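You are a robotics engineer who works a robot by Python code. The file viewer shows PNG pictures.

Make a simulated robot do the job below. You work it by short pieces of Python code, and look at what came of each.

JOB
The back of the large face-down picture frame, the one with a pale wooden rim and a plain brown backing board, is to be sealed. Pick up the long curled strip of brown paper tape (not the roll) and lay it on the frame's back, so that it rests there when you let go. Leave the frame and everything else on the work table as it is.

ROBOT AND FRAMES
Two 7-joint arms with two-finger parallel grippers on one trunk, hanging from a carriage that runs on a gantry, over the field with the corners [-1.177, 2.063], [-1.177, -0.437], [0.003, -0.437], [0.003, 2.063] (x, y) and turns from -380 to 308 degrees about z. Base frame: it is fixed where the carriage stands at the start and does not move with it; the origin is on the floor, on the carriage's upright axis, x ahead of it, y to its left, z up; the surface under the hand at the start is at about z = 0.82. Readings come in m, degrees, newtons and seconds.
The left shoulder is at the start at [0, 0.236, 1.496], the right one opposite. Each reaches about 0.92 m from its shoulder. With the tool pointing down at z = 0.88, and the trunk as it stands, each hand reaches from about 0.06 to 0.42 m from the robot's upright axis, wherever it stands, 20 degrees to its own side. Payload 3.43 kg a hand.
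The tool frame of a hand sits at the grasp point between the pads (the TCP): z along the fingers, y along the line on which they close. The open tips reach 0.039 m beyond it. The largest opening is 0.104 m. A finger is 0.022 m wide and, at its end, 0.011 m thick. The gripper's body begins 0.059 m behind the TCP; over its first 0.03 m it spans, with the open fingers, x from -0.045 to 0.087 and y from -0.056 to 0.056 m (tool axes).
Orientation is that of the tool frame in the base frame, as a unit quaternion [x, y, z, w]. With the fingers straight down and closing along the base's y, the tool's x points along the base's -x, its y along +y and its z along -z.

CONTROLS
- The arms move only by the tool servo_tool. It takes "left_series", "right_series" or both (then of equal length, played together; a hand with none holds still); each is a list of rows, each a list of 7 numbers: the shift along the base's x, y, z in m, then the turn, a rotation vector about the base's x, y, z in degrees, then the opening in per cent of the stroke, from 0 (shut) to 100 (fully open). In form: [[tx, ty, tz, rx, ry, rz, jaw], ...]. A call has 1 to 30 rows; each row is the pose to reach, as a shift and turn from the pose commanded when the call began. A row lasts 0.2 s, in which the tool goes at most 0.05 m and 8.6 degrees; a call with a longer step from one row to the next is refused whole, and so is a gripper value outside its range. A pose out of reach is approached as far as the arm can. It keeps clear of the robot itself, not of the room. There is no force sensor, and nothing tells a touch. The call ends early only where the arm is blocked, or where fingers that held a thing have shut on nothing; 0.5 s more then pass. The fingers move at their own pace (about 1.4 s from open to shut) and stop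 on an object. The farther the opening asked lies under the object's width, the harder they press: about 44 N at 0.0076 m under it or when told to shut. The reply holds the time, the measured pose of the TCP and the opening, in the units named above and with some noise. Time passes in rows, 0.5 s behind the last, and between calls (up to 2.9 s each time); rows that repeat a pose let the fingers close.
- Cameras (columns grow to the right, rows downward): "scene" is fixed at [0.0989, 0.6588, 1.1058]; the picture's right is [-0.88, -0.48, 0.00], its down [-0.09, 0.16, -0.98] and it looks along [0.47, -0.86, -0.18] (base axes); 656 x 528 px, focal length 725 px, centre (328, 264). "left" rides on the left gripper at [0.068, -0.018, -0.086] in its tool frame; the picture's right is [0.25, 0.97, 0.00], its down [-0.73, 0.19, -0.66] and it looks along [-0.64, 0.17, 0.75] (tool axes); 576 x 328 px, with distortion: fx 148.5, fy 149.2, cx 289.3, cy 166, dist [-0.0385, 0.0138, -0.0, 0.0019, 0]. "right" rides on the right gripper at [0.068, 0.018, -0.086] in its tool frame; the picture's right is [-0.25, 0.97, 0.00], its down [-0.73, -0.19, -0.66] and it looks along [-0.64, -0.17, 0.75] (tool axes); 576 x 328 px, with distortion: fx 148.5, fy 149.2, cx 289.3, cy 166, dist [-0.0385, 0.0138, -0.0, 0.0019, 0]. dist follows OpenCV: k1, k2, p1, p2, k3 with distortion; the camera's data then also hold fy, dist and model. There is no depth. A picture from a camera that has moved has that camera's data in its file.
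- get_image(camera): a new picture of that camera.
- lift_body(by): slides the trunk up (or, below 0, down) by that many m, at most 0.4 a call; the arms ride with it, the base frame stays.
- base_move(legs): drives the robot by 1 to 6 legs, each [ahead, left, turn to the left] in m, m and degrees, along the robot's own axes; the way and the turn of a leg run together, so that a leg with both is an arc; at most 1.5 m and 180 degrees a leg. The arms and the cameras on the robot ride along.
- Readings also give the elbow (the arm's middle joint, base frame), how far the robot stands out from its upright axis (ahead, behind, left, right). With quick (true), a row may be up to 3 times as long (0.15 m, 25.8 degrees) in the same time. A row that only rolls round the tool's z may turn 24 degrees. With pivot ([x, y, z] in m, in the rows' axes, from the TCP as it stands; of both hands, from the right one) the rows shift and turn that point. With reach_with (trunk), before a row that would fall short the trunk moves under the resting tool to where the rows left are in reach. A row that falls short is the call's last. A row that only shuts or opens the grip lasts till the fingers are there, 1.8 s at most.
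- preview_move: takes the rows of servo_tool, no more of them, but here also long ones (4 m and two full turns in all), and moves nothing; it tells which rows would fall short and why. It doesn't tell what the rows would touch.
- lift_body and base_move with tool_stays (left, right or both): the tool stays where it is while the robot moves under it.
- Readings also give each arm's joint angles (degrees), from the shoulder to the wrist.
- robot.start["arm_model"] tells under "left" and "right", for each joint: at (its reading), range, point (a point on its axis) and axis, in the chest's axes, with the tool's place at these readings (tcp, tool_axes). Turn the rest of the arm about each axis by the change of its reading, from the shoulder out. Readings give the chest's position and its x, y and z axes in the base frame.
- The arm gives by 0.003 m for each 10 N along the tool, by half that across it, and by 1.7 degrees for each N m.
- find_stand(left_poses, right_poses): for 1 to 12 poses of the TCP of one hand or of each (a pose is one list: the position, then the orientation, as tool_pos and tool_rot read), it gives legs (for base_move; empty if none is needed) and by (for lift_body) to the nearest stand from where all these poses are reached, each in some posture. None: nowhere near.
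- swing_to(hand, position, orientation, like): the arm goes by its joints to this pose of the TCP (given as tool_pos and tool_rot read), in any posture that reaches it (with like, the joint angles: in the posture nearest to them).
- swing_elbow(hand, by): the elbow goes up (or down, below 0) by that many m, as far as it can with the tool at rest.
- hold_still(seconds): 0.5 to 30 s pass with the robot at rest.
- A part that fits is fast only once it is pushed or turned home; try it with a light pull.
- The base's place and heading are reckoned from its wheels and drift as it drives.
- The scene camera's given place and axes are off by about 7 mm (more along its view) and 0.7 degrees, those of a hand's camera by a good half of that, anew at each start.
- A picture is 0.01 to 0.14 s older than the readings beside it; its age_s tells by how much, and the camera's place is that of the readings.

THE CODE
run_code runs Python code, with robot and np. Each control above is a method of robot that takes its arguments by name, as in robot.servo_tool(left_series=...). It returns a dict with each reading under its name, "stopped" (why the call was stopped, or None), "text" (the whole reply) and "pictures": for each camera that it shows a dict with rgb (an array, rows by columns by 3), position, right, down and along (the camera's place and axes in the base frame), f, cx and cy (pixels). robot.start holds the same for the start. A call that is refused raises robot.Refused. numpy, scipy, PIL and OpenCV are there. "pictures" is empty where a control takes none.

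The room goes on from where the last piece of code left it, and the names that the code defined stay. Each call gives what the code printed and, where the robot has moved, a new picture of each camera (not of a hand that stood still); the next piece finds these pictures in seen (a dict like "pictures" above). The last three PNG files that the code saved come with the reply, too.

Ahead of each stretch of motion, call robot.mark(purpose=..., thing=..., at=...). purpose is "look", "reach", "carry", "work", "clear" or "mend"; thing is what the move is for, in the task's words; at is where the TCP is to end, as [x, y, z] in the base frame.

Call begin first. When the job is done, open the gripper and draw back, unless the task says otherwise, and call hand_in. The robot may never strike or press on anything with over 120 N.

Request:
begin()

```text
The code runs in /workdir/runs/start0.
t: 0.0
left_tool_pos: [0.471, 0.0729, 1.0662]
left_tool_rot: [0.0, 1.0, -0.001, -0.001]
left_grip_width: 0.104
left_joint angles: [-19.0, 13.5, 6.4, 88.2, 127.2, 138.4, 146.2]
left_elbow: [0.1206, 0.1934, 1.2009]
right_tool_pos: [0.3986, -0.2591, 1.0928]
right_tool_rot: [-0.001, 1.0, -0.001, 0.0]
right_grip_width: 0.1039
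right_joint angles: [3.4, 6.2, -9.1, 119.6, 110.4, 158.9, 107.1]
right_elbow: [0.0464, -0.2375, 1.1732]
trunk travel left (down, up): [-0.51, 0.13]
robot x, y, heading: [-0.0024, 0.0034, 0.2]
stands out: [0.532, 0.094, 0.326, 0.325]
chest position: [-0.0004, 0.0002, 1.4961]
chest axes: [[1.0, 0.0, 0.0], [0.0, 1.0, 0.0], [0.0, 0.0, 1.0]]
at 0 s; pictures: scene, right, left
```

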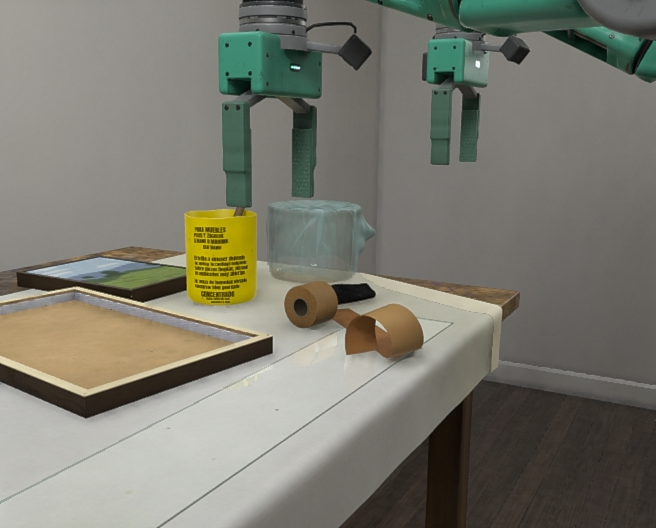

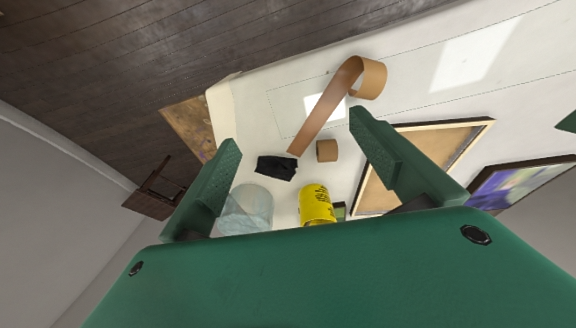

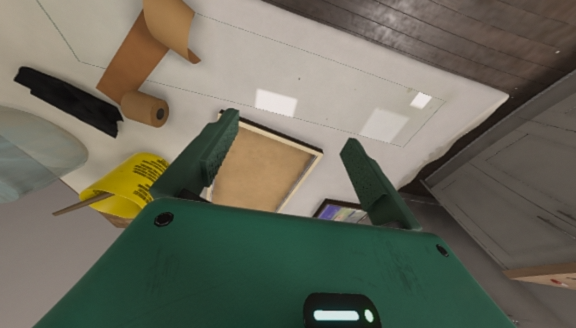

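```python
import numpy as np, cv2
from PIL import Image
P=robot.start['pictures']
for k,v in P.items():
    print(k,{a:b for a,b in v.items() if a!='rgb'})
print({k:v for k,v in robot.start.items() if k not in('pictures','text')})
def crop(p,box,s,name,grid=True):
    im=Image.fromarray(p['rgb']).crop(box).resize(((box[2]-box[0])*s,(box[3]-box[1])*s),Image.BICUBIC)
    a=np.array(im)
    if grid:
        st=10 if s>=6 else (20 if s>=3 else 50)
        for x in range((box[0]//st+1)*st,box[2],st):
            X=int((x-box[0]+.5)*s); cv2.line(a,(X,0),(X,8),(255,0,0),1); cv2.putText(a,str(x),(X-12,20),0,.35,(255,0,0),1)
        for y in range((box[1]//st+1)*st,box[3],st):
            Y=int((y-box[1]+.5)*s); cv2.line(a,(0,Y),(8,Y),(255,0,0),1); cv2.putText(a,str(y),(10,Y+4),0,.35,(255,0,0),1)
    Image.fromarray(a).save(name)
crop(P['scene'],(270,260,450,380),6,'a.png')
crop(P['right'],(260,40,420,180),7,'b.png')
crop(P['left'],(70,0,230,140),7,'c.png')
```

```text
scene {'position': array([0.0989, 0.6588, 1.1058]), 'right': array([-0.8761, -0.4822,  0.    ]), 'down': array([-0.0864,  0.1569, -0.9838]), 'along': array([ 0.4744, -0.8619, -0.1791]), 'f': 725.3, 'cx': 328.0, 'cy': 264.0, 'age_s': 0.048}
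right {'position': array([ 0.3303, -0.2424,  1.1795]), 'right': array([ 2.519e-01,  9.678e-01, -6.000e-04]), 'down': array([ 0.7299, -0.1896,  0.6567]), 'along': array([ 0.6354, -0.1659, -0.7542]), 'f': 148.5, 'cx': 289.3, 'cy': 166.0, 'fy': 149.2, 'dist': array([-0.0385,  0.0138, -0.    ,  0.0019,  0.    ]), 'model': 'radial', 'age_s': 0.047}
left {'position': array([0.4014, 0.0553, 1.1532]), 'right': array([-2.542e-01,  9.672e-01,  1.000e-04]), 'down': array([0.7285, 0.1914, 0.6578]), 'along': array([ 0.6362,  0.1673, -0.7532]), 'f': 148.5, 'cx': 289.3, 'cy': 166.0, 'fy': 149.2, 'dist': array([-0.0385,  0.0138, -0.    ,  0.0019,  0.    ]), 'model': 'radial', 'age_s': 0.022}
{'stopped': None, 't': 0.0, 'left_tool_pos': [0.471, 0.0729, 1.0662], 'left_tool_rot': [0.0, 1.0, -0.001, -0.001], 'left_grip_width': 0.104, 'left_joint angles': [-19.0, 13.5, 6.4, 88.2, 127.2, 138.4, 146.2], 'left_elbow': [0.1206, 0.1934, 1.2009], 'right_tool_pos': [0.3986, -0.2591, 1.0928], 'right_tool_rot': [-0.001, 1.0, -0.001, 0.0], 'right_grip_width': 0.1039, 'right_joint angles': [3.4, 6.2, -9.1, 119.6, 110.4, 158.9, 107.1], 'right_elbow': [0.0464, -0.2375, 1.1732], 'trunk travel left (down, up)': [-0.51, 0.13], 'robot x, y, heading': [-0.0024, 0.0034, 0.2], 'stands out': [0.532, 0.094, 0.326, 0.325], 'chest position': [-0.0004, 0.0002, 1.4961], 'chest axes': [[1.0, 0.0, 0.0], [0.0, 1.0, 0.0], [0.0, 0.0, 1.0]], 'arm_model': {'left': {'at': [-19.02, 13.49, 6.43, 88.18, 127.2, 138.43, 146.21], 'range': [[-107.0, 107.0], [-66.0, 124.0], [-26.0, 95.0], [2.0, 147.0], [-164.0, 164.0], [-164.0, 164.0], [-172.0, 172.0]], 'point': [[0.0, 0.2359, 0.1028], [0.0, 0.2359, 0.0], [0.0357, 0.2236, -0.1572], [0.1211, 0.1942, -0.2964], [0.2404, 0.153, -0.2947], [0.4706, 0.0737, -0.2151], [0.4706, 0.0737, -0.2851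]], 'axis': [[0.0, 0.0, 1.0], [-0.3259, -0.9454, 0.0], [-0.3259, -0.9454, 0.0], [-0.3259, -0.9454, 0.0], [-0.8986, 0.3097, -0.3108], [-0.4815, 0.7197, 0.5002], [0.0, 0.0, 1.0]], 'slides': [False, False, False, False, False, False, False], 'tcp': [0.4706, 0.0737, -0.4296], 'tool_axes': [[-1.0, 0.0, 0.0], [0.0, 1.0, 0.0], [0.0, 0.0, -1.0]]}, 'right': {'at': [3.37, 6.2, -9.07, 119.59, 110.43, 158.9, 107.06], 'range': [[-107.0, 107.0], [-66.0, 124.0], [-26.0, 95.0], [2.0, 147.0], [-164.0, 164.0], [-164.0, 164.0], [-172.0, 172.0]], 'point': [[0.0, -0.2359, 0.1028], [0.0, -0.2359, 0.0], [0.0174, -0.2369, -0.1607], [0.0468, -0.2387, -0.3241], [0.1711, -0.246, -0.3034], [0.3994, -0.2595, -0.1883], [0.3994, -0.2594, -0.2583]], 'axis': [[0.0, 0.0, -1.0], [-0.0589, -0.9983, 0.0], [-0.0589, -0.9983, 0.0], [-0.0589, -0.9983, 0.0], [0.8917, -0.0526, 0.4497], [0.828, 0.254, -0.4999], [0.0003, 0.0002, -1.0]], 'slides': [False, False, False, False, False, False, False], 'tcp': [0.3995, -0.2594, -0.4028], 'tool_axes': [[-1.0, 0.0002, -0.0003], [0.0002, 1.0, 0.0002], [0.0003, 0.0002, -1.0]]}}}
at 0 s; pictures: a.png, b.png, c.png
```

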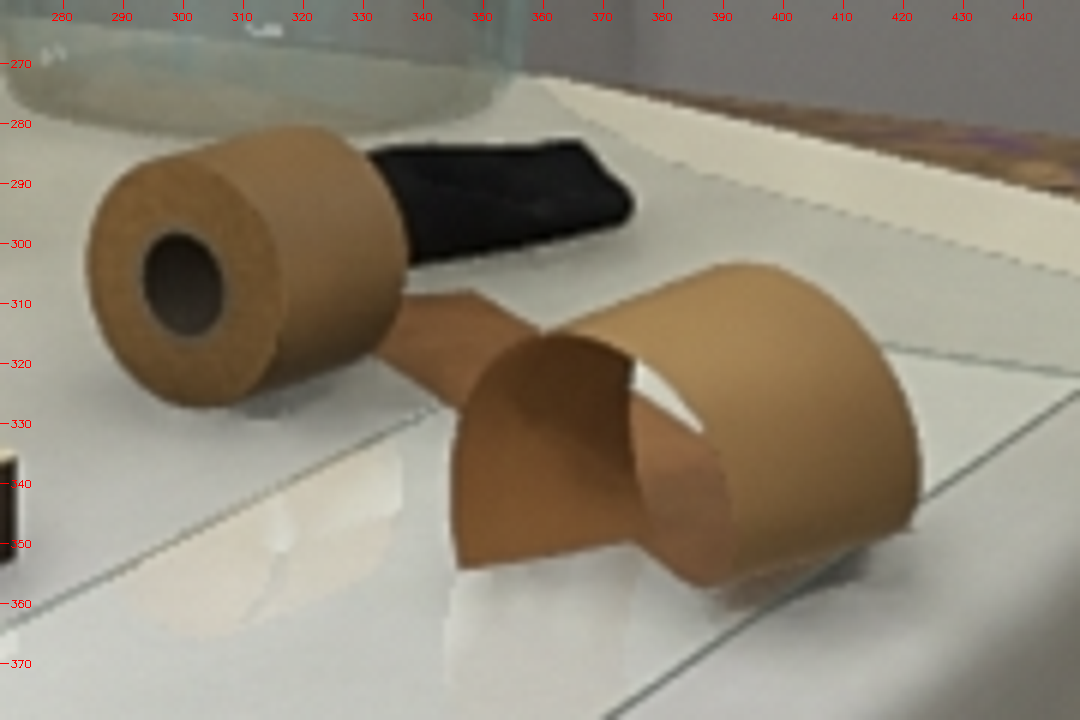

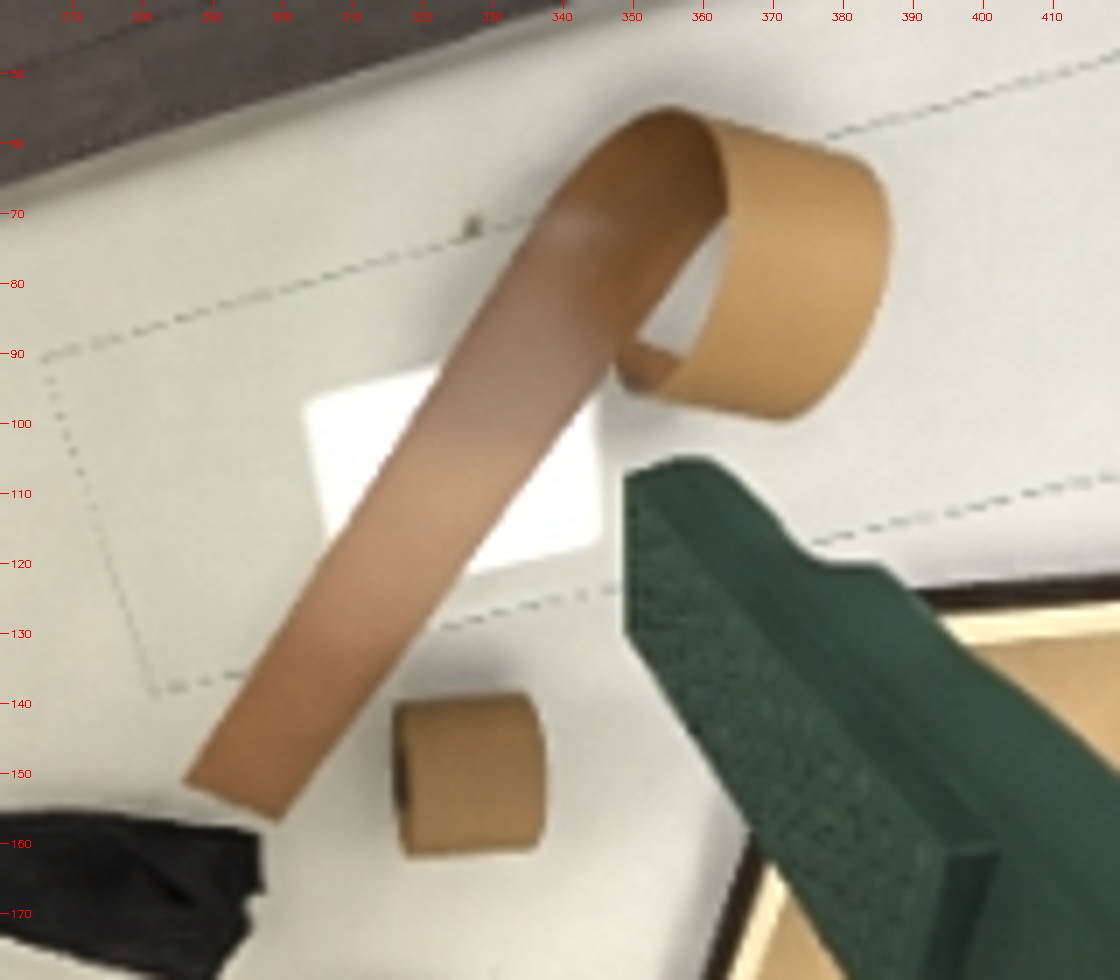

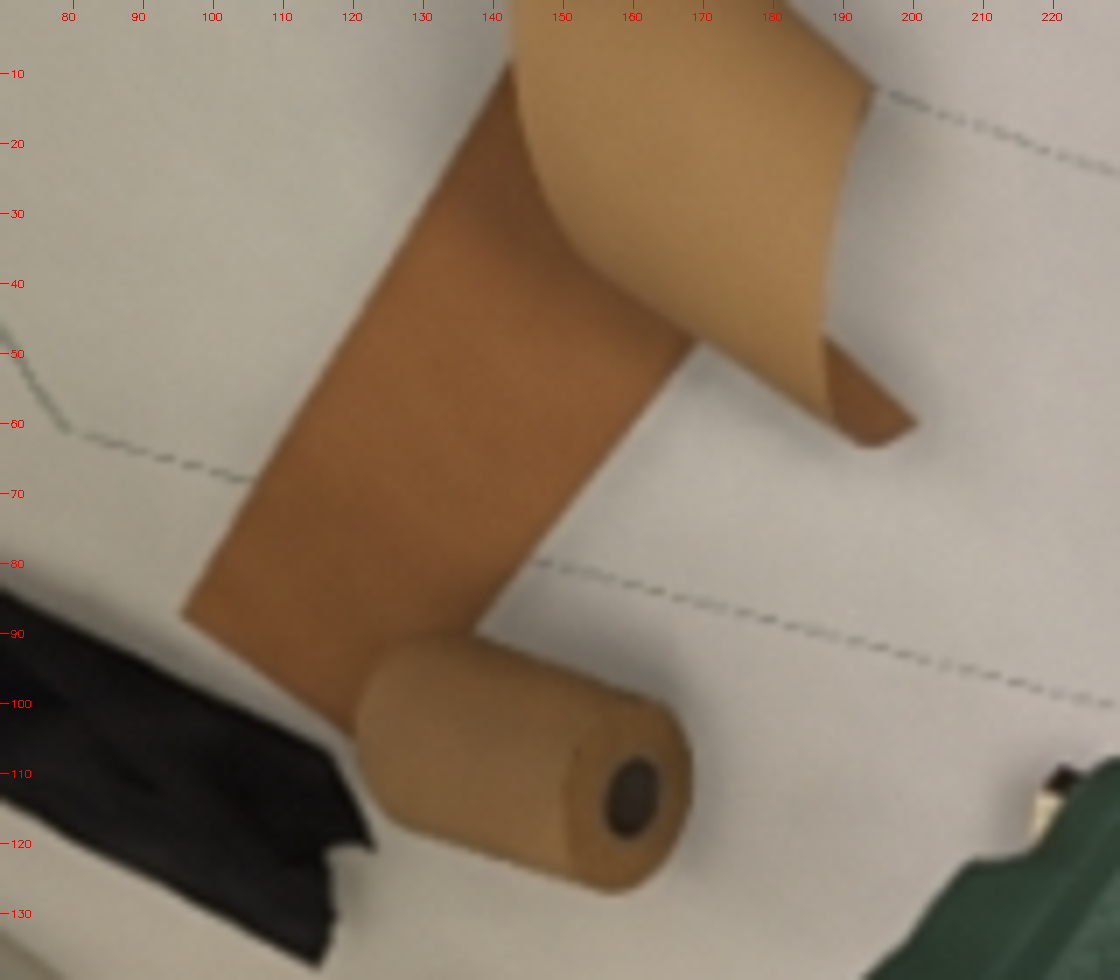

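```python
def ray(p,u,v):
    if 'dist' in p:
        K=np.array([[p['f'],0,p['cx']],[0,p['fy'],p['cy']],[0,0,1.]])
        x,y=cv2.undistortPointsIter(np.array([[[u,v]]],float),K,np.array(p['dist'],float),None,None,(3,100,1e-9))[0,0]
    else:
        x,y=(u-p['cx'])/p['f'],(v-p['cy'])/p['f']
    d=p['along']+x*p['right']+y*p['down']
    return np.array(p['position']),d/np.linalg.norm(d)
def onz(p,u,v,z):
    o,d=ray(p,u,v); return o+d*(z-o[2])/d[2]
def proj(p,X):
    X=np.atleast_2d(X)-p['position']
    z=X@p['along']; x=X@p['right']/z; y=X@p['down']/z
    if 'dist' in p:
        k1,k2,p1,p2,k3=p['dist']; r=x*x+y*y; f=1+k1*r+k2*r*r+k3*r**3
        x,y=x*f+2*p1*x*y+p2*(r+2*x*x),y*f+p1*(r+2*y*y)+2*p2*x*y
    uv=np.stack([x*p['f']+p['cx'],y*p.get('fy',p['f'])+p['cy']],1)
    uv[z<=0]=-1000
    return uv
def tri(*obs):
    A=np.zeros((3,3));b=np.zeros(3)
    for p,u,v in obs:
        o,d=ray(p,u,v);M=np.eye(3)-np.outer(d,d);A+=M;b+=M@o
    X=np.linalg.solve(A,b)
    return X.round(4),[(proj(p,X)[0]-[u,v]).round(1) for p,u,v in obs]
S,R,L=P['scene'],P['right'],P['left']
print('tail corner A',tri((R,286,151),(L,95.5,87),(S,348,307.5)))
print('tail corner B',tri((R,299.5,157),(L,122,106)))
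print('glass corner',tri((R,281.5,138.5),(L,79,61)))
print('glass corner2',tri((R,266,90.5),(S,453,322)))
print('curl end +y',tri((L,200.5,60),(S,346,354)))
print('curl end -y',tri((R,348,88),(S,376,349)))
print('roll centre',tri((L,160,113.5),(S,300,306.5)))
def ortho(p,z,name,xr=(0.2,1.1),yr=(-0.5,0.6),res=0.001):
    xs=np.arange(xr[1],xr[0],-res);ys=np.arange(yr[1],yr[0],-res)
    Y,X=np.meshgrid(ys,xs)
    uv=proj(p,np.stack([X.ravel(),Y.ravel(),np.full(X.size,z)],1)).astype(np.float32)
    a=cv2.remap(p['rgb'],uv[:,0].reshape(X.shape),uv[:,1].reshape(X.shape),cv2.INTER_CUBIC)
    st=0.1 if res>=0.0008 else 0.05
    for x in np.arange(np.ceil(xr[0]/st)*st,xr[1],st):
        r=int((xr[1]-x)/res);cv2.line(a,(0,r),(a.shape[1],r),(0,120,255),1);cv2.putText(a,'x%.2f'%x,(2,r-2),0,.4,(255,0,0),1)
    for y in np.arange(np.ceil(yr[0]/st)*st,yr[1],st):
        c=int((yr[1]-y)/res);cv2.line(a,(c,0),(c,a.shape[0]),(0,120,255),1);cv2.putText(a,'y%.2f'%y,(c+2,12),0,.4,(255,0,0),1)
    Image.fromarray(a).save(name)
ortho(S,0.82,'a.png');ortho(R,0.82,'b.png');ortho(L,0.82,'c.png')
```

```text
tail corner A (array([ 0.5783, -0.3083,  0.8319]), [array([2.9, 3. ]), array([-1.1,  3.7]), array([10.3,  6.3])])
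tail corner B (array([ 0.606 , -0.2823,  0.8199]), [array([-0., -0.]), array([-0., -0.])])
glass corner (array([ 0.5329, -0.3178,  0.8176]), [array([0. , 0.4]), array([ 0. , -0.6])])
glass corner2 (array([ 0.4132, -0.3089,  0.8375]), [array([3.6, 5.9]), array([9.5, 1.7])])
curl end +y (array([ 0.4734, -0.0824,  0.8461]), [array([2.7, 5.3]), array([ 6.6, -0.2])])
curl end -y (array([ 0.4537, -0.1364,  0.8346]), [array([2.6, 6.1]), array([10.4,  4.5])])
roll centre (array([ 0.5802, -0.1581,  0.8738]), [array([3.3, 5. ]), array([7.3, 1.1])])
at 0 s; pictures: a.png, b.png, c.png
```

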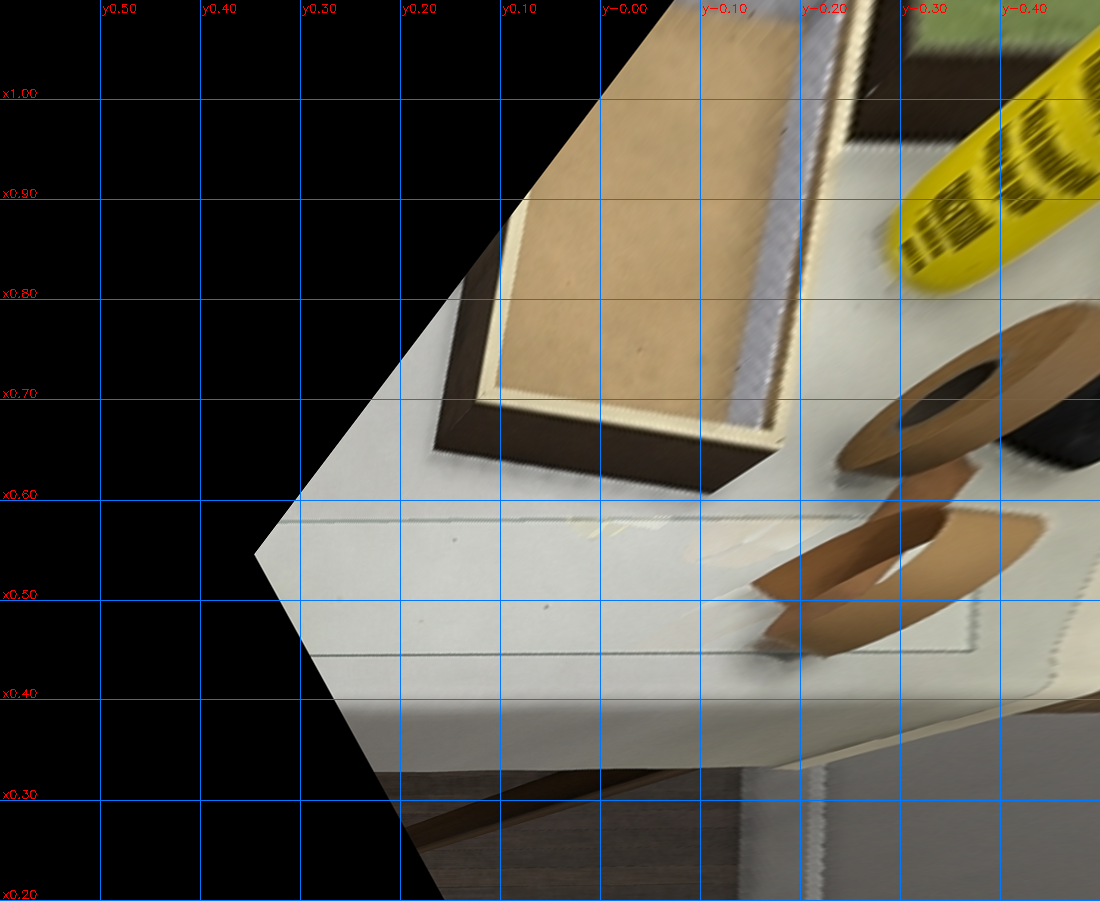

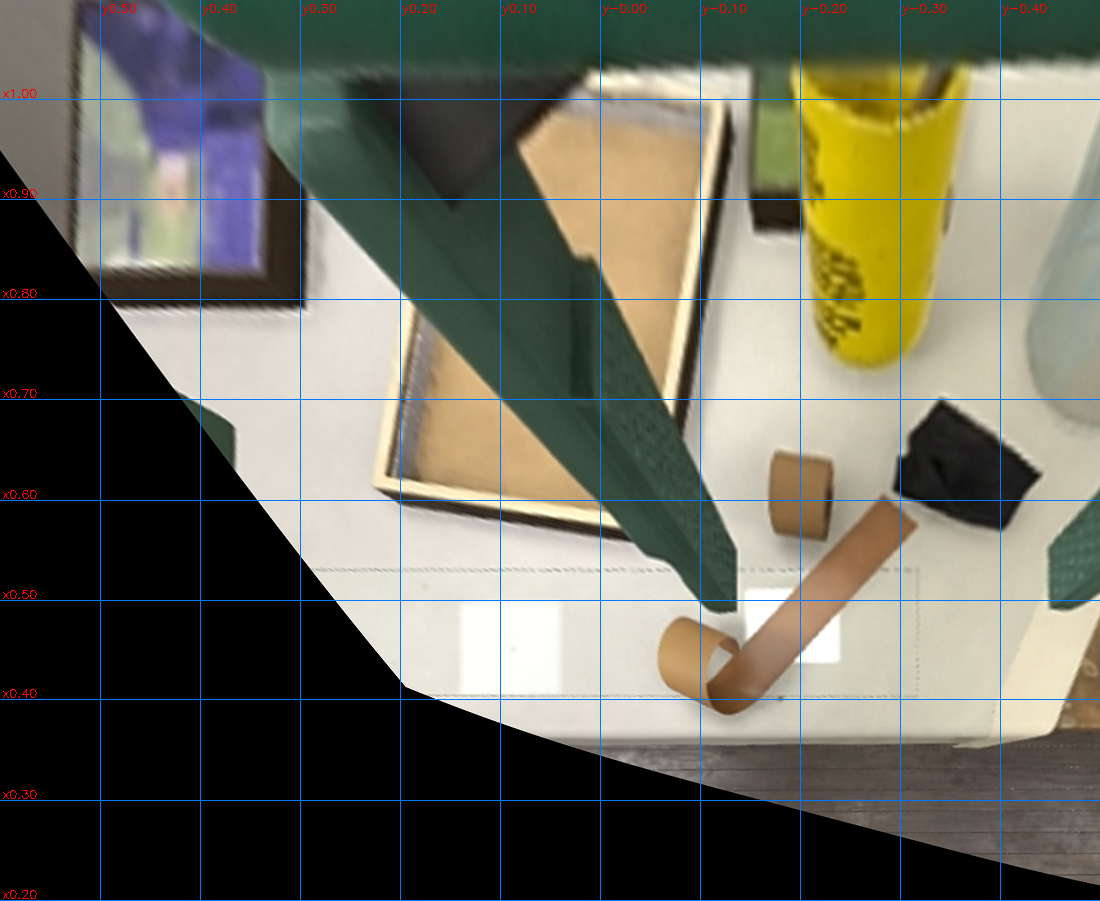

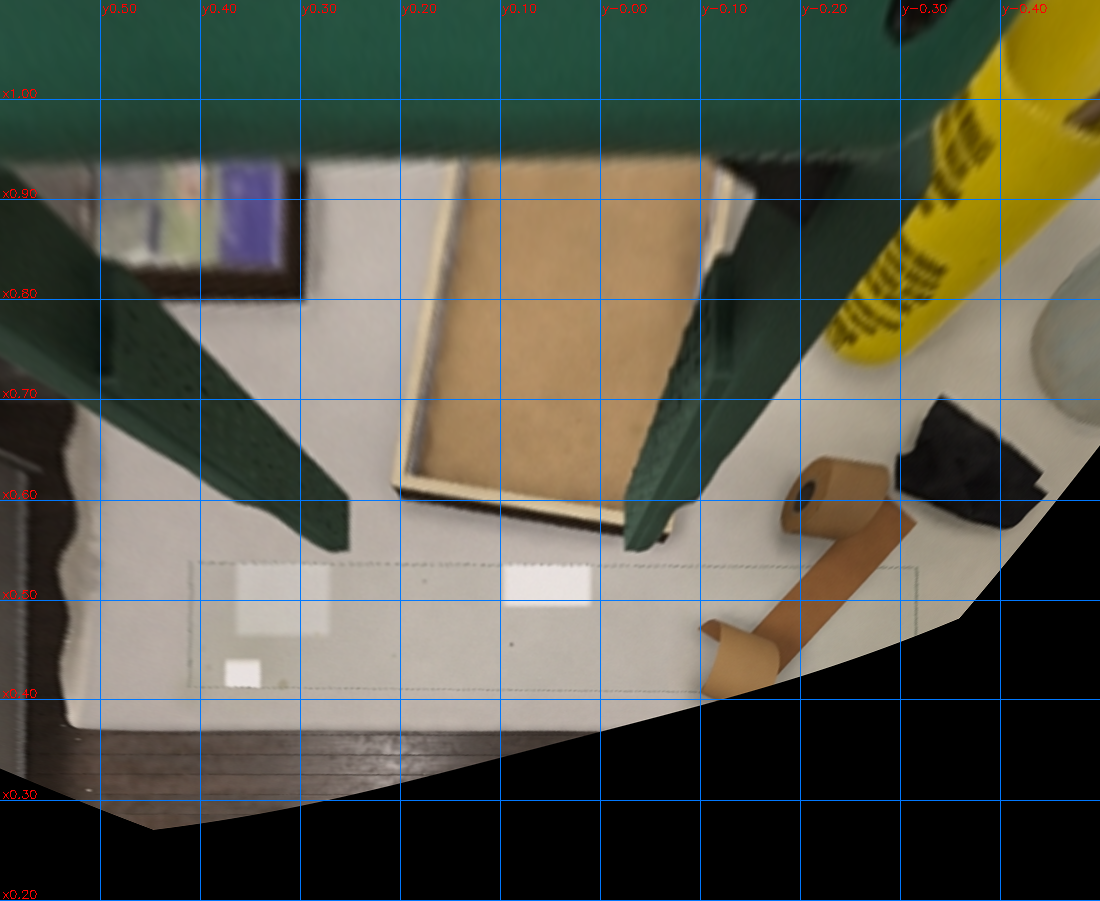

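```python
crop(S,(0,240,300,440),4,'a.png')
crop(R,(330,90,520,230),6,'b.png')
crop(L,(200,70,450,230),5,'c.png')
```

```text
at 0 s; pictures: a.png, b.png, c.png
```

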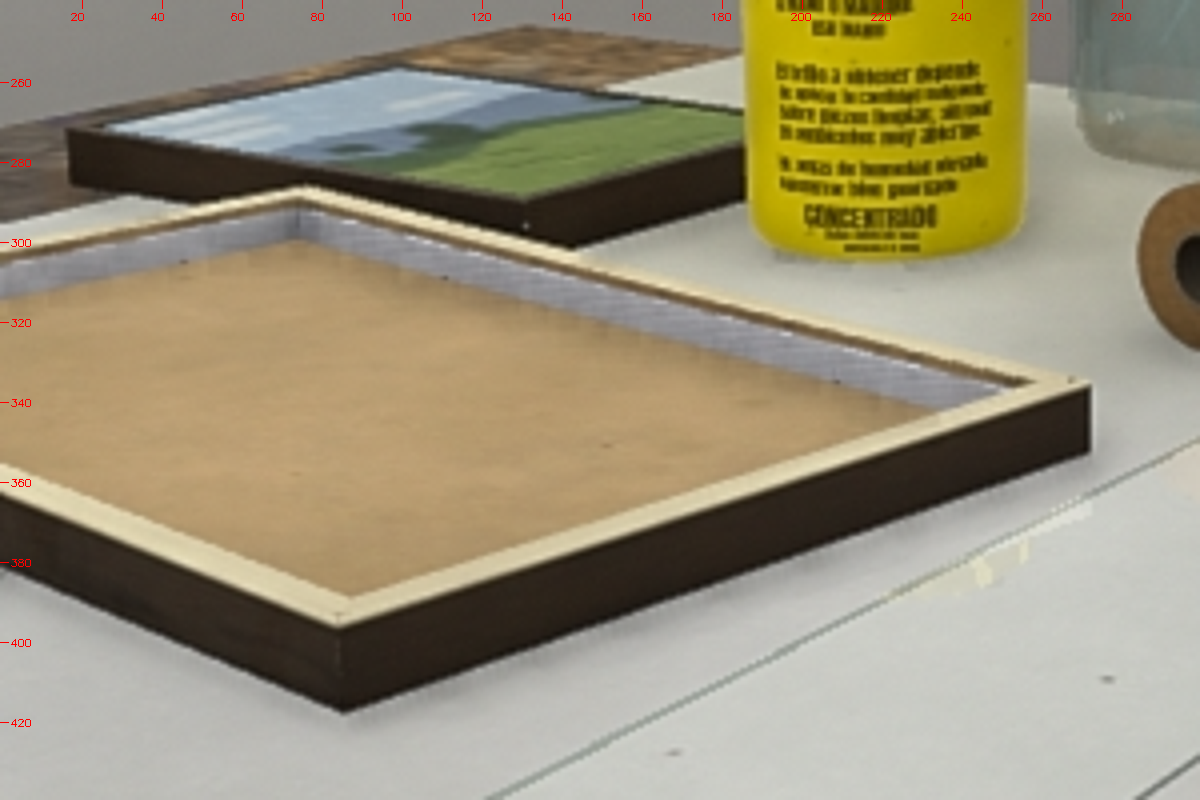

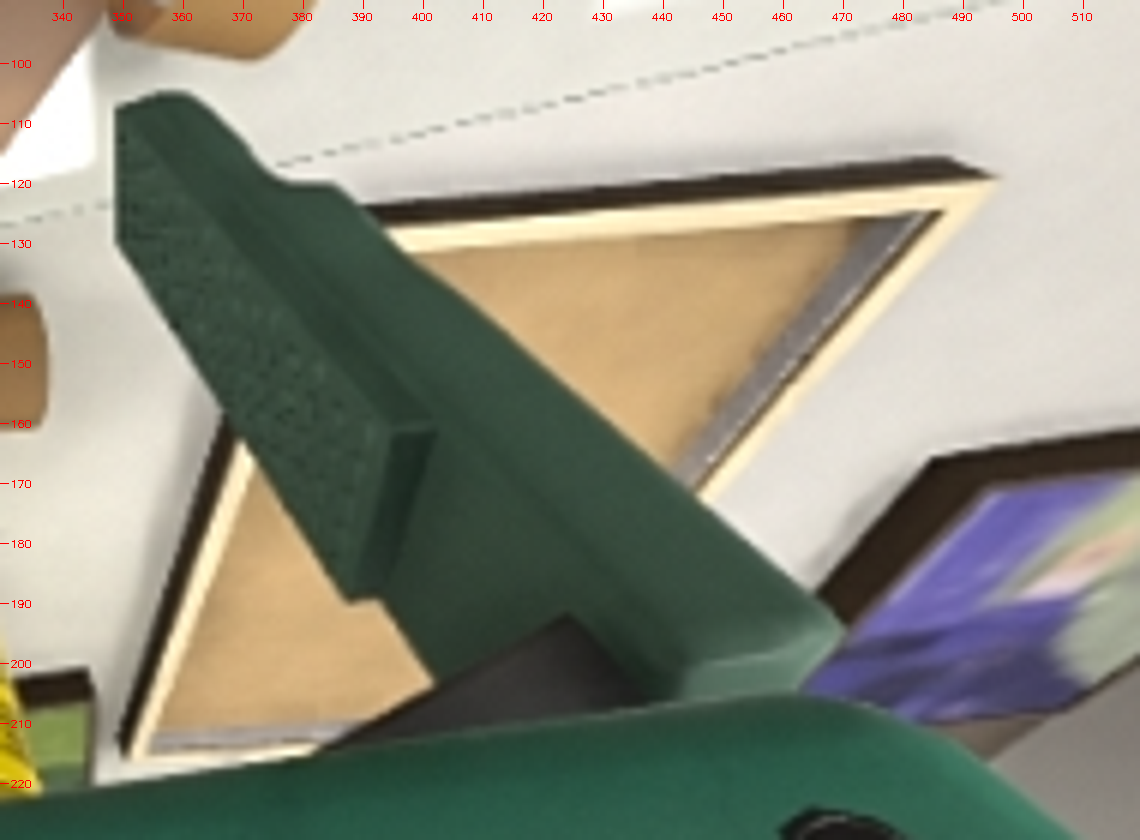

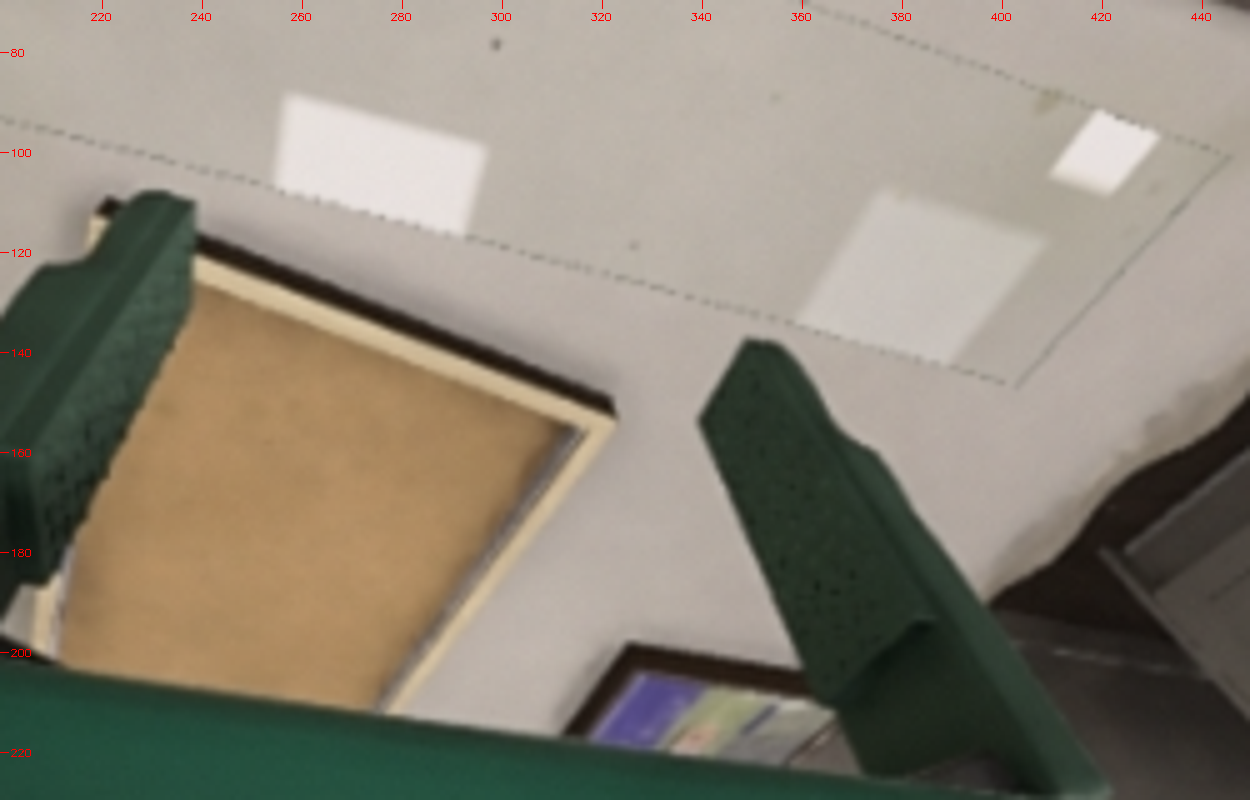

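```python
crop(S,(200,130,340,230),7,'a.png')
crop(S,(410,110,500,180),9,'b.png')
crop(S,(330,285,470,375),9,'c.png')
```

```text
at 0 s; pictures: a.png, b.png, c.png
```

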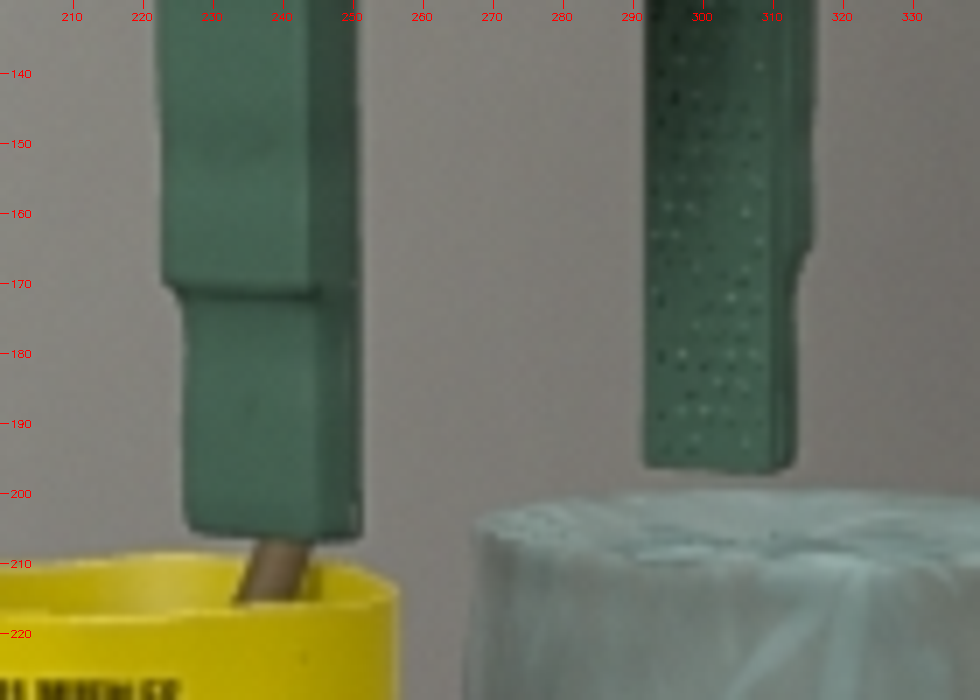

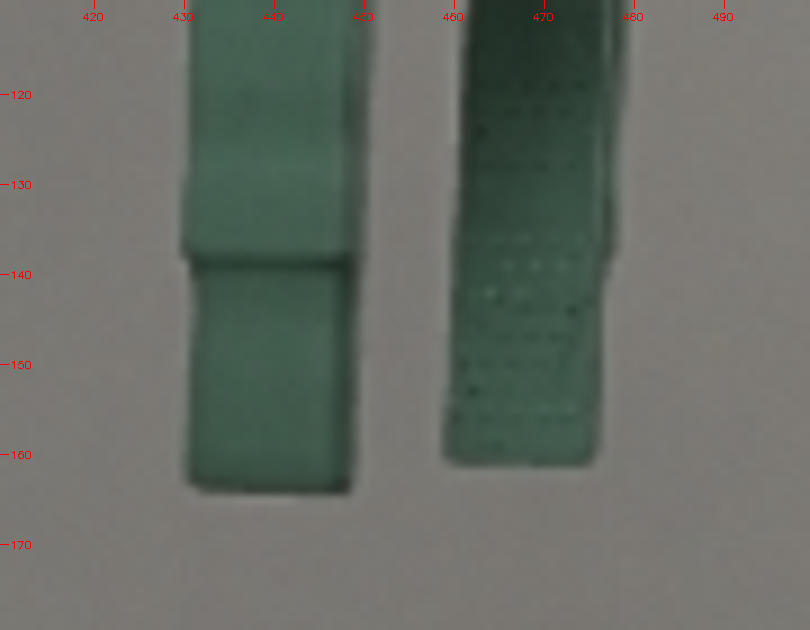

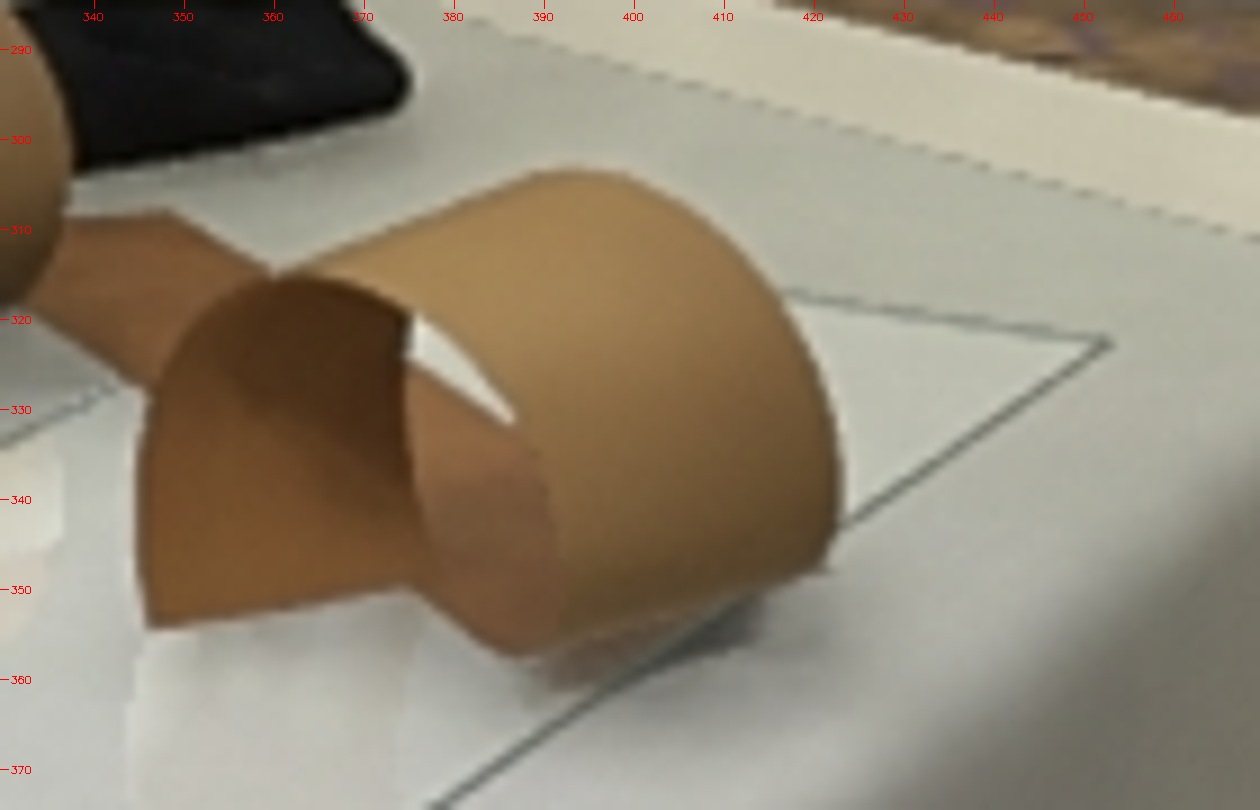

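```python
from scipy.optimize import least_squares
from scipy.spatial.transform import Rotation as Rot
def adj(p,c):
    # c: shift (cam axes), rotvec (cam axes)
    M=np.stack([p['right'],p['down'],p['along']],1)
    q=dict(p); q['position']=p['position']+M@c[:3]
    M2=M@Rot.from_rotvec(c[3:]).as_matrix()
    q['right'],q['down'],q['along']=M2.T
    return q
pts={'F1b':dict(S=(85.5,417.5),R=(487,115.5),L=(322,149)),
'F1t':dict(S=(85,396),R=(496,119),L=(323.2,153)),
'F2b':dict(S=(272,352.5),L=(220.5,109)),
'F2t':dict(S=(272,335.7),L=(218,112)),
'F3t':dict(S=(76,285.5),R=(351,216)),
'dot':dict(L=(298.8,78.3),S=(276.3,409)),
'dot2':dict(L=(326.3,118.6),S=(168,427.5)),
'g1':dict(R=(281.5,138.5),L=(79,61)),
'g2':dict(R=(266,90.5),S=(453,322.7)),
'tA':dict(R=(286,151),L=(95.5,87),S=(348,307.7)),
'ceP':dict(L=(200.5,60),S=(346,354.3)),
'roll':dict(L=(160,113.5),S=(300,306.5)),
'pic':dict(R=(484.7,165.7),L=(325.5,198))}
known=[('S',(0.482,0.0209,1.0272),(291.5,196)),('S',(0.460,0.0209,1.0272),(310,197)),('S',(0.460,0.1249,1.0272),(251,206.5)),
('S',(0.4096,-0.311,1.0538),(459,161)),('S',(0.3876,-0.311,1.0538),(476,161.3)),('S',(0.4096,-0.196,1.0538),(430.5,164)),
('L',(0.460,0.1249,1.0272),(348.7,137.3)),('L',(0.482,0.1249,1.0272),(339.3,153)),('L',(0.460,0.0209,1.0272),(238.7,110)),('L',(0.482,0.0209,1.0272),(238.3,131)),
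('R',(0.3876,-0.2071,1.0538),(349,107.5)),('R',(0.4096,-0.2071,1.0538),(349,130))]
C0=dict(S=S,R=R,L=L)
for c,X,uv in known: print(c,(proj(C0[c],np.array(X))[0]-uv).round(1))
names=list(pts)
X0=np.array([tri(*[(C0[c],*uv) for c,uv in pts[n].items()])[0] for n in names])
def res(x):
    C={c:adj(C0[c],x[6*i:6*i+6]) for i,c in enumerate('SRL')}
    X=x[18:].reshape(-1,3);r=[]
    for n,Xi in zip(names,X):
        for c,uv in pts[n].items(): r+=list((proj(C[c],Xi)[0]-uv)/0.6)
    for c,Xi,uv in known: r+=list((proj(C[c],np.array(Xi))[0]-uv)/1.5)
    for i,s in enumerate([1,.6,.6]):
        r+=list(x[6*i:6*i+3]/(0.006*s))+list(x[6*i+3:6*i+6]/np.radians(.6*s))
    zz=np.array([X[names.index(n),2] for n in['dot','dot2','g1','g2']]); r+=list((zz-zz.mean())/0.001)
    return np.array(r)
so=least_squares(res,np.r_[np.zeros(18),X0.ravel()],x_scale=0.01)
print(so.cost);x=so.x
cal={c:x[6*i:6*i+6] for i,c in enumerate('SRL')}
for c in cal: print(c,cal[c][:3].round(4),np.degrees(cal[c][3:]).round(2))
for n,Xi in zip(names,x[18:].reshape(-1,3)): print(n,Xi.round(4))
print(so.fun.round(1))
S2,R2,L2=[adj(C0[c],cal[c]) for c in 'SRL']
```

```text
S [ 9.2 13.7]
S [ 9.4 13.8]
S [10.8 15.2]
S [11.8  9.6]
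S [10.6  9.7]
S [11.1 10.9]
L [-5.5  1. ]
L [-6.   2.8]
L [-5.3  1.4]
L [-5.3  2.6]
R [-2.5  2.6]
R [-2.2  2.6]
10.413226610380672
S [-0.0017  0.0056 -0.0022] [-0.64  1.04 -0.8 ]
R [-0.0006  0.0004  0.003 ] [-0.53 -0.05  0.33]
L [-0.0052  0.0016  0.0001] [-0.04  0.08  0.06]
F1b [0.6022 0.1952 0.8228]
F1t [0.6022 0.1944 0.8439]
F2b [ 0.56   -0.0684  0.8211]
F2t [ 0.558  -0.0656  0.8437]
F3t [ 0.9646 -0.1351  0.8448]
dot [0.4582 0.0846 0.822 ]
dot2 [0.5217 0.1719 0.8216]
g1 [ 0.5351 -0.3183  0.8217]
g2 [ 0.4087 -0.3164  0.822 ]
tA [ 0.5785 -0.3184  0.8212]
ceP [ 0.4737 -0.1006  0.8242]
roll [ 0.5872 -0.1837  0.8511]
pic [0.802  0.2936 0.8215]
[-0.  -0.1 -0.1  0.2  0.4 -0.4  0.3  0.2  0.1  0.3  0.2  0.6 -0.2 -0.
 -0.1 -0.3  0.2  0.   0.1  0.2 -0.  -0.  -0.  -0.  -0.1 -0.1 -0.   0.1
  0.2  0.2  0.1 -0.1  0.3  0.2 -0.1 -0.1  0.3  0.5  0.4  0.3 -0.2 -0.1
  0.2  0.3  0.3 -0.1 -0.1 -0.2 -0.2 -0.  -0.1 -0.2 -0.1 -0.   0.   0.
  0.  -0.  -0.9 -0.2 -0.8  0.   0.2 -0.1  0.5 -0.2 -0.4  0.   0.2  0.
 -0.3 -0.6 -0.9  0.7  0.2 -0.4 -0.2  0.5 -0.2 -0.8 -0.1 -0.2 -0.3  0.9
 -0.4 -1.1  1.7 -1.3 -0.2  0.1  0.8 -1.5 -0.1  0.9 -1.4  0.4  0.  -0.1
  0.2  0.2  0.2 -0.2 -0.1  0.2]
at 0 s; pictures: none, as the robot has not moved
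```

```python
from scipy.interpolate import CubicSpline
C=dict(S=S2,R=R2,L=L2)
eP=dict(S=[(376,350),(383,356),(387,357.5),(391,354),(392,347),(391,340),(388,333),(383,326),(376,319.5),(369,316),(363,315),(357,317),(351,322),(347,329),(345,338),(345,347),(346,354.3)],
R=[(347,93),(350,87),(356,78),(363,70),(383,63),(386,68),(387,75),(385,85),(381,93),(376,98),(372,99.5)],
L=[(169,48),(194.5,12),(191,22),(188.5,35),(187.3,48),(188,58),(191,62.5),(195,63.3),(200.5,60)])
eM=dict(S=[(387,332),(421,347),(423,340),(422,330),(418,320),(412,311),(404,305.5),(395,303),(375.3,320),(374.7,328),(375.5,338),(378,347)],
R=[(336,70),(343,61.5),(350,56),(356,54.7),(360.5,57),(363,63),(363.5,70),(362.5,79),(359,88),(355,94.5),(351,95.5),(348,93),(347.7,89)],
L=[(143,8),(142.7,0),(143,12),(145.5,24),(150,33),(154,38)])
iP=np.array([[.49,-.175,.823],[.455,-.14,.823],[.425,-.11,.83],[.407,-.088,.855],[.425,-.085,.882],[.46,-.092,.882],[.482,-.098,.855],[.474,-.10,.824]])
iM=np.array([[.49,-.23,.823],[.44,-.18,.823],[.405,-.145,.83],[.39,-.128,.855],[.405,-.13,.882],[.44,-.135,.882],[.462,-.14,.855],[.454,-.14,.824]])
def curve(c,n=400): return CubicSpline(np.linspace(0,1,len(c)),c)(np.linspace(0,1,n))
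def segd(uv,pt):
    a=uv[:-1];d=uv[1:]-a;t=np.clip(((pt-a)*d).sum(1)/((d*d).sum(1)+1e-12),0,1)
    e=pt-(a+t[:,None]*d);i=np.argmin((e*e).sum(1));return np.linalg.norm(e[i])*np.sign(d[i,0]*e[i,1]-d[i,1]*e[i,0])
def fit(e,init):
    def f(x):
        c=x.reshape(-1,3);cu=curve(c);r=[]
        for k in e:
            uv=proj(C[k],cu); r+=[segd(uv,np.array(q)) for q in e[k]]
        return np.r_[r,(x-init.ravel())/0.01]
    so=least_squares(f,init.ravel(),x_scale=.01);print(so.cost);return so.x.reshape(-1,3)
cP=fit(eP,iP);cM=fit(eM,iM)
print(np.c_[curve(cP,22),curve(cM,22)].round(4))
def over(p,curves,box,s,name):
    a=np.array(Image.fromarray(p['rgb']).crop(box).resize(((box[2]-box[0])*s,(box[3]-box[1])*s),Image.BICUBIC))
    for cu,col in zip(curves,[(255,0,0),(0,0,255),(0,255,0),(255,0,255),(0,255,255)]*9):
        uv=((proj(p,cu)-box[:2]+.5)*s).astype(np.int32); cv2.polylines(a,[uv],False,col,1)
    Image.fromarray(a).save(name)
cs=[curve(cP),curve(cM)]
over(S2,cs,(330,285,470,375),7,'a.png');over(R2,cs,(310,40,410,120),8,'b.png');over(L2,cs,(120,0,220,80),8,'c.png')
print(tri((R2,299.5,157),(L2,122,106)), onz(R2,299.5,157,.822))
print('board corner',[onz(S2,74.5,299,z).round(3) for z in(.826,.83,.834)],onz(S2,74.5,288.7,.844))
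```

```text
2.909130126550727
4.531097106086919
[[ 0.492  -0.1726  0.8226  0.489  -0.2311  0.8265]
 [ 0.4789 -0.1605  0.8259  0.4699 -0.2144  0.8253]
 [ 0.4661 -0.1497  0.8259  0.4515 -0.1994  0.8247]
 [ 0.4538 -0.1399  0.8242  0.4344 -0.1859  0.8248]
 [ 0.4423 -0.1307  0.8225  0.4191 -0.1739  0.8259]
 [ 0.432  -0.1218  0.8224  0.4064 -0.1632  0.828 ]
 [ 0.423  -0.1128  0.8254  0.3967 -0.1537  0.8313]
 [ 0.4157 -0.1036  0.8325  0.3906 -0.1454  0.8362]
 [ 0.411  -0.0953  0.8423  0.3876 -0.1386  0.8429]
 [ 0.4099 -0.0893  0.853   0.3873 -0.1337  0.8518]
 [ 0.413  -0.0866  0.8626  0.3894 -0.1309  0.8628]
 [ 0.4193 -0.0864  0.8706  0.3944 -0.1302  0.8739]
 [ 0.4275 -0.0876  0.8763  0.4028 -0.1312  0.8825]
 [ 0.4365 -0.0892  0.8794  0.4149 -0.1336  0.8866]
 [ 0.4457 -0.0913  0.8797  0.4284 -0.1367  0.8864]
 [ 0.4547 -0.0941  0.8769  0.4405 -0.1397  0.8823]
 [ 0.463  -0.0976  0.8712  0.449  -0.1422  0.8751]
 [ 0.4701 -0.1012  0.8631  0.4539 -0.1438  0.8655]
 [ 0.4753 -0.104   0.8536  0.4558 -0.1446  0.8548]
 [ 0.4779 -0.1052  0.8434  0.4553 -0.1446  0.844 ]
 [ 0.4773 -0.1039  0.8335  0.453  -0.1437  0.8341]
 [ 0.4729 -0.0993  0.8247  0.4495 -0.142   0.8262]]
(array([ 0.608 , -0.2841,  0.8233]), [array([-0. , -0.3]), array([-0.2,  0.4])]) [ 0.6102119  -0.28441004  0.822     ]
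board corner [array([ 0.958, -0.125,  0.826]), array([ 0.946, -0.113,  0.83 ]), array([ 0.933, -0.102,  0.834])] [ 0.95238004 -0.12050617  0.844     ]
at 0 s; pictures: a.png, b.png, c.png
```

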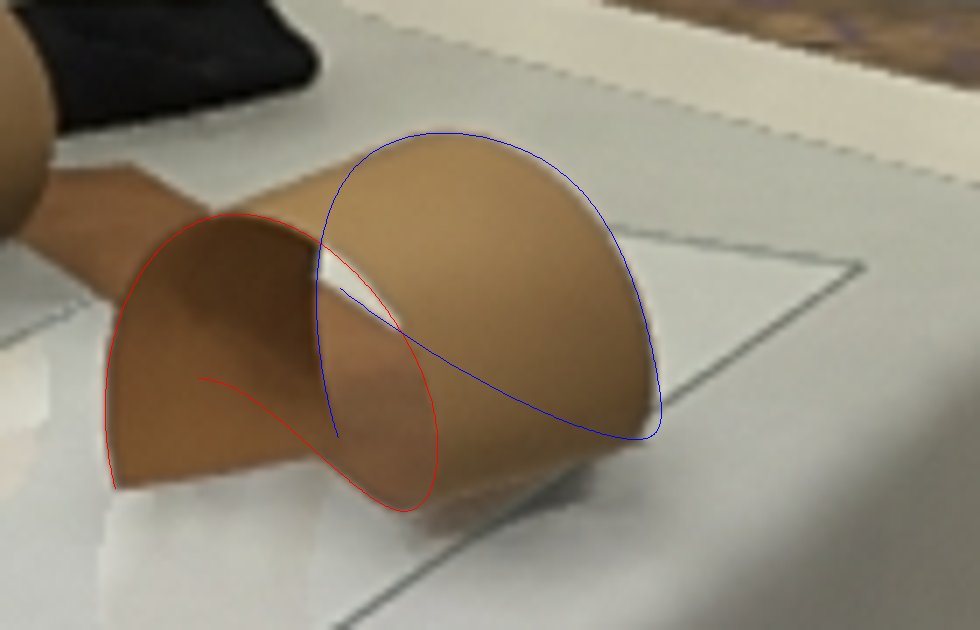

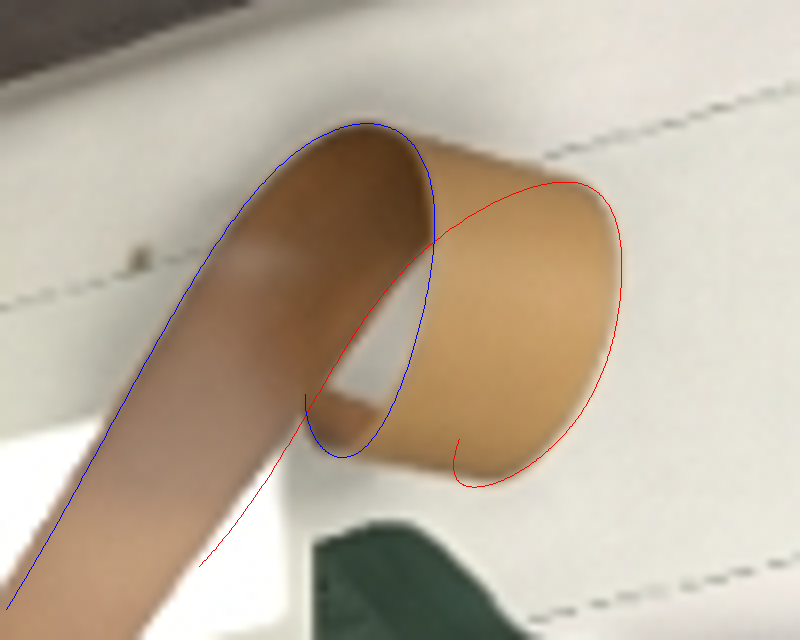

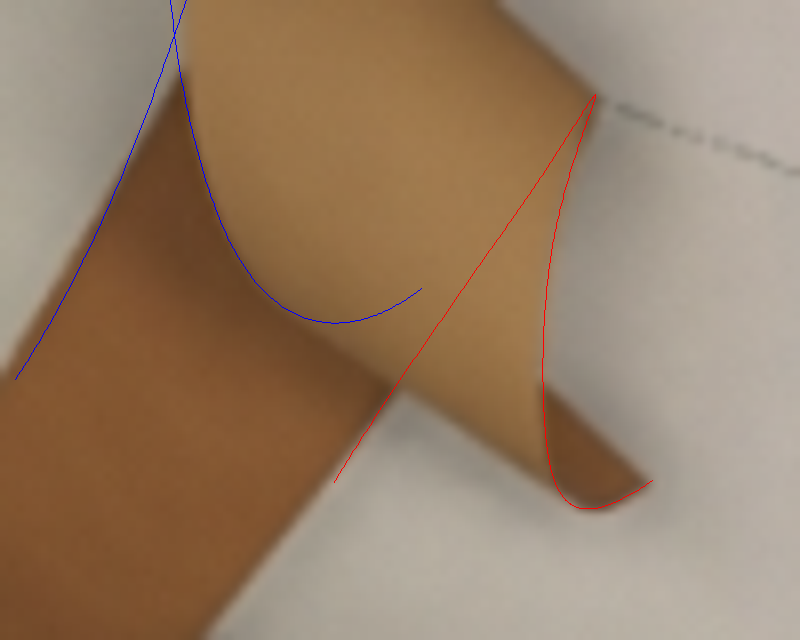

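```python
Rdown=Rot.from_quat([0,1,0,0])
def ori(yaw,tilt): return Rot.from_euler('z',yaw,degrees=True)*Rot.from_euler('y',-tilt,degrees=True)*Rdown
top=np.array([0.432,-0.113,0.883])
ptop=np.array([0.665,0.062,0.889])
for tilt in(0,20,30,40):
    og=ori(-14,tilt);op=ori(14,tilt)
    g=top-0.016*og.apply([0,0,1]);p=ptop-0.016*op.apply([0,0,1])
    poses=[list(g)+list(og.as_quat()),list(g+[0,0,.1])+list(og.as_quat()),list(p+[0,0,.08])+list(op.as_quat()),list(p)+list(op.as_quat())]
    poses=[[float(a) for a in q] for q in poses]
    print(tilt,og.apply([0,0,1]).round(2))
    for h in('left','right'):
        try: print(' ',h,robot.find_stand(**{h+'_poses':poses})['text'])
        except Exception as e: print(h,e)
```

```text
0 [ 0.  0. -1.]
  left legs: [[0.0, -0.075, 0.0], [0.0, 0.0, -30.0]]
by: -0.2
  right legs: [[0.0, 0.0, 60.0]]
by: -0.1
20 [ 0.33 -0.08 -0.94]
  left legs: [[0.0, 0.0, -15.0]]
by: -0.3
  right legs: [[0.0, 0.0, 30.0]]
by: -0.2
30 [ 0.49 -0.12 -0.87]
  left legs: [[0.0, 0.0, -15.0]]
by: -0.2
  right legs: [[0.0, 0.0, 15.0]]
by: -0.3
40 [ 0.62 -0.16 -0.77]
  left legs: []
by: -0.4
  right legs: [[0.0, 0.075, 0.0]]
by: -0.3
at 0 s; pictures: scene
```

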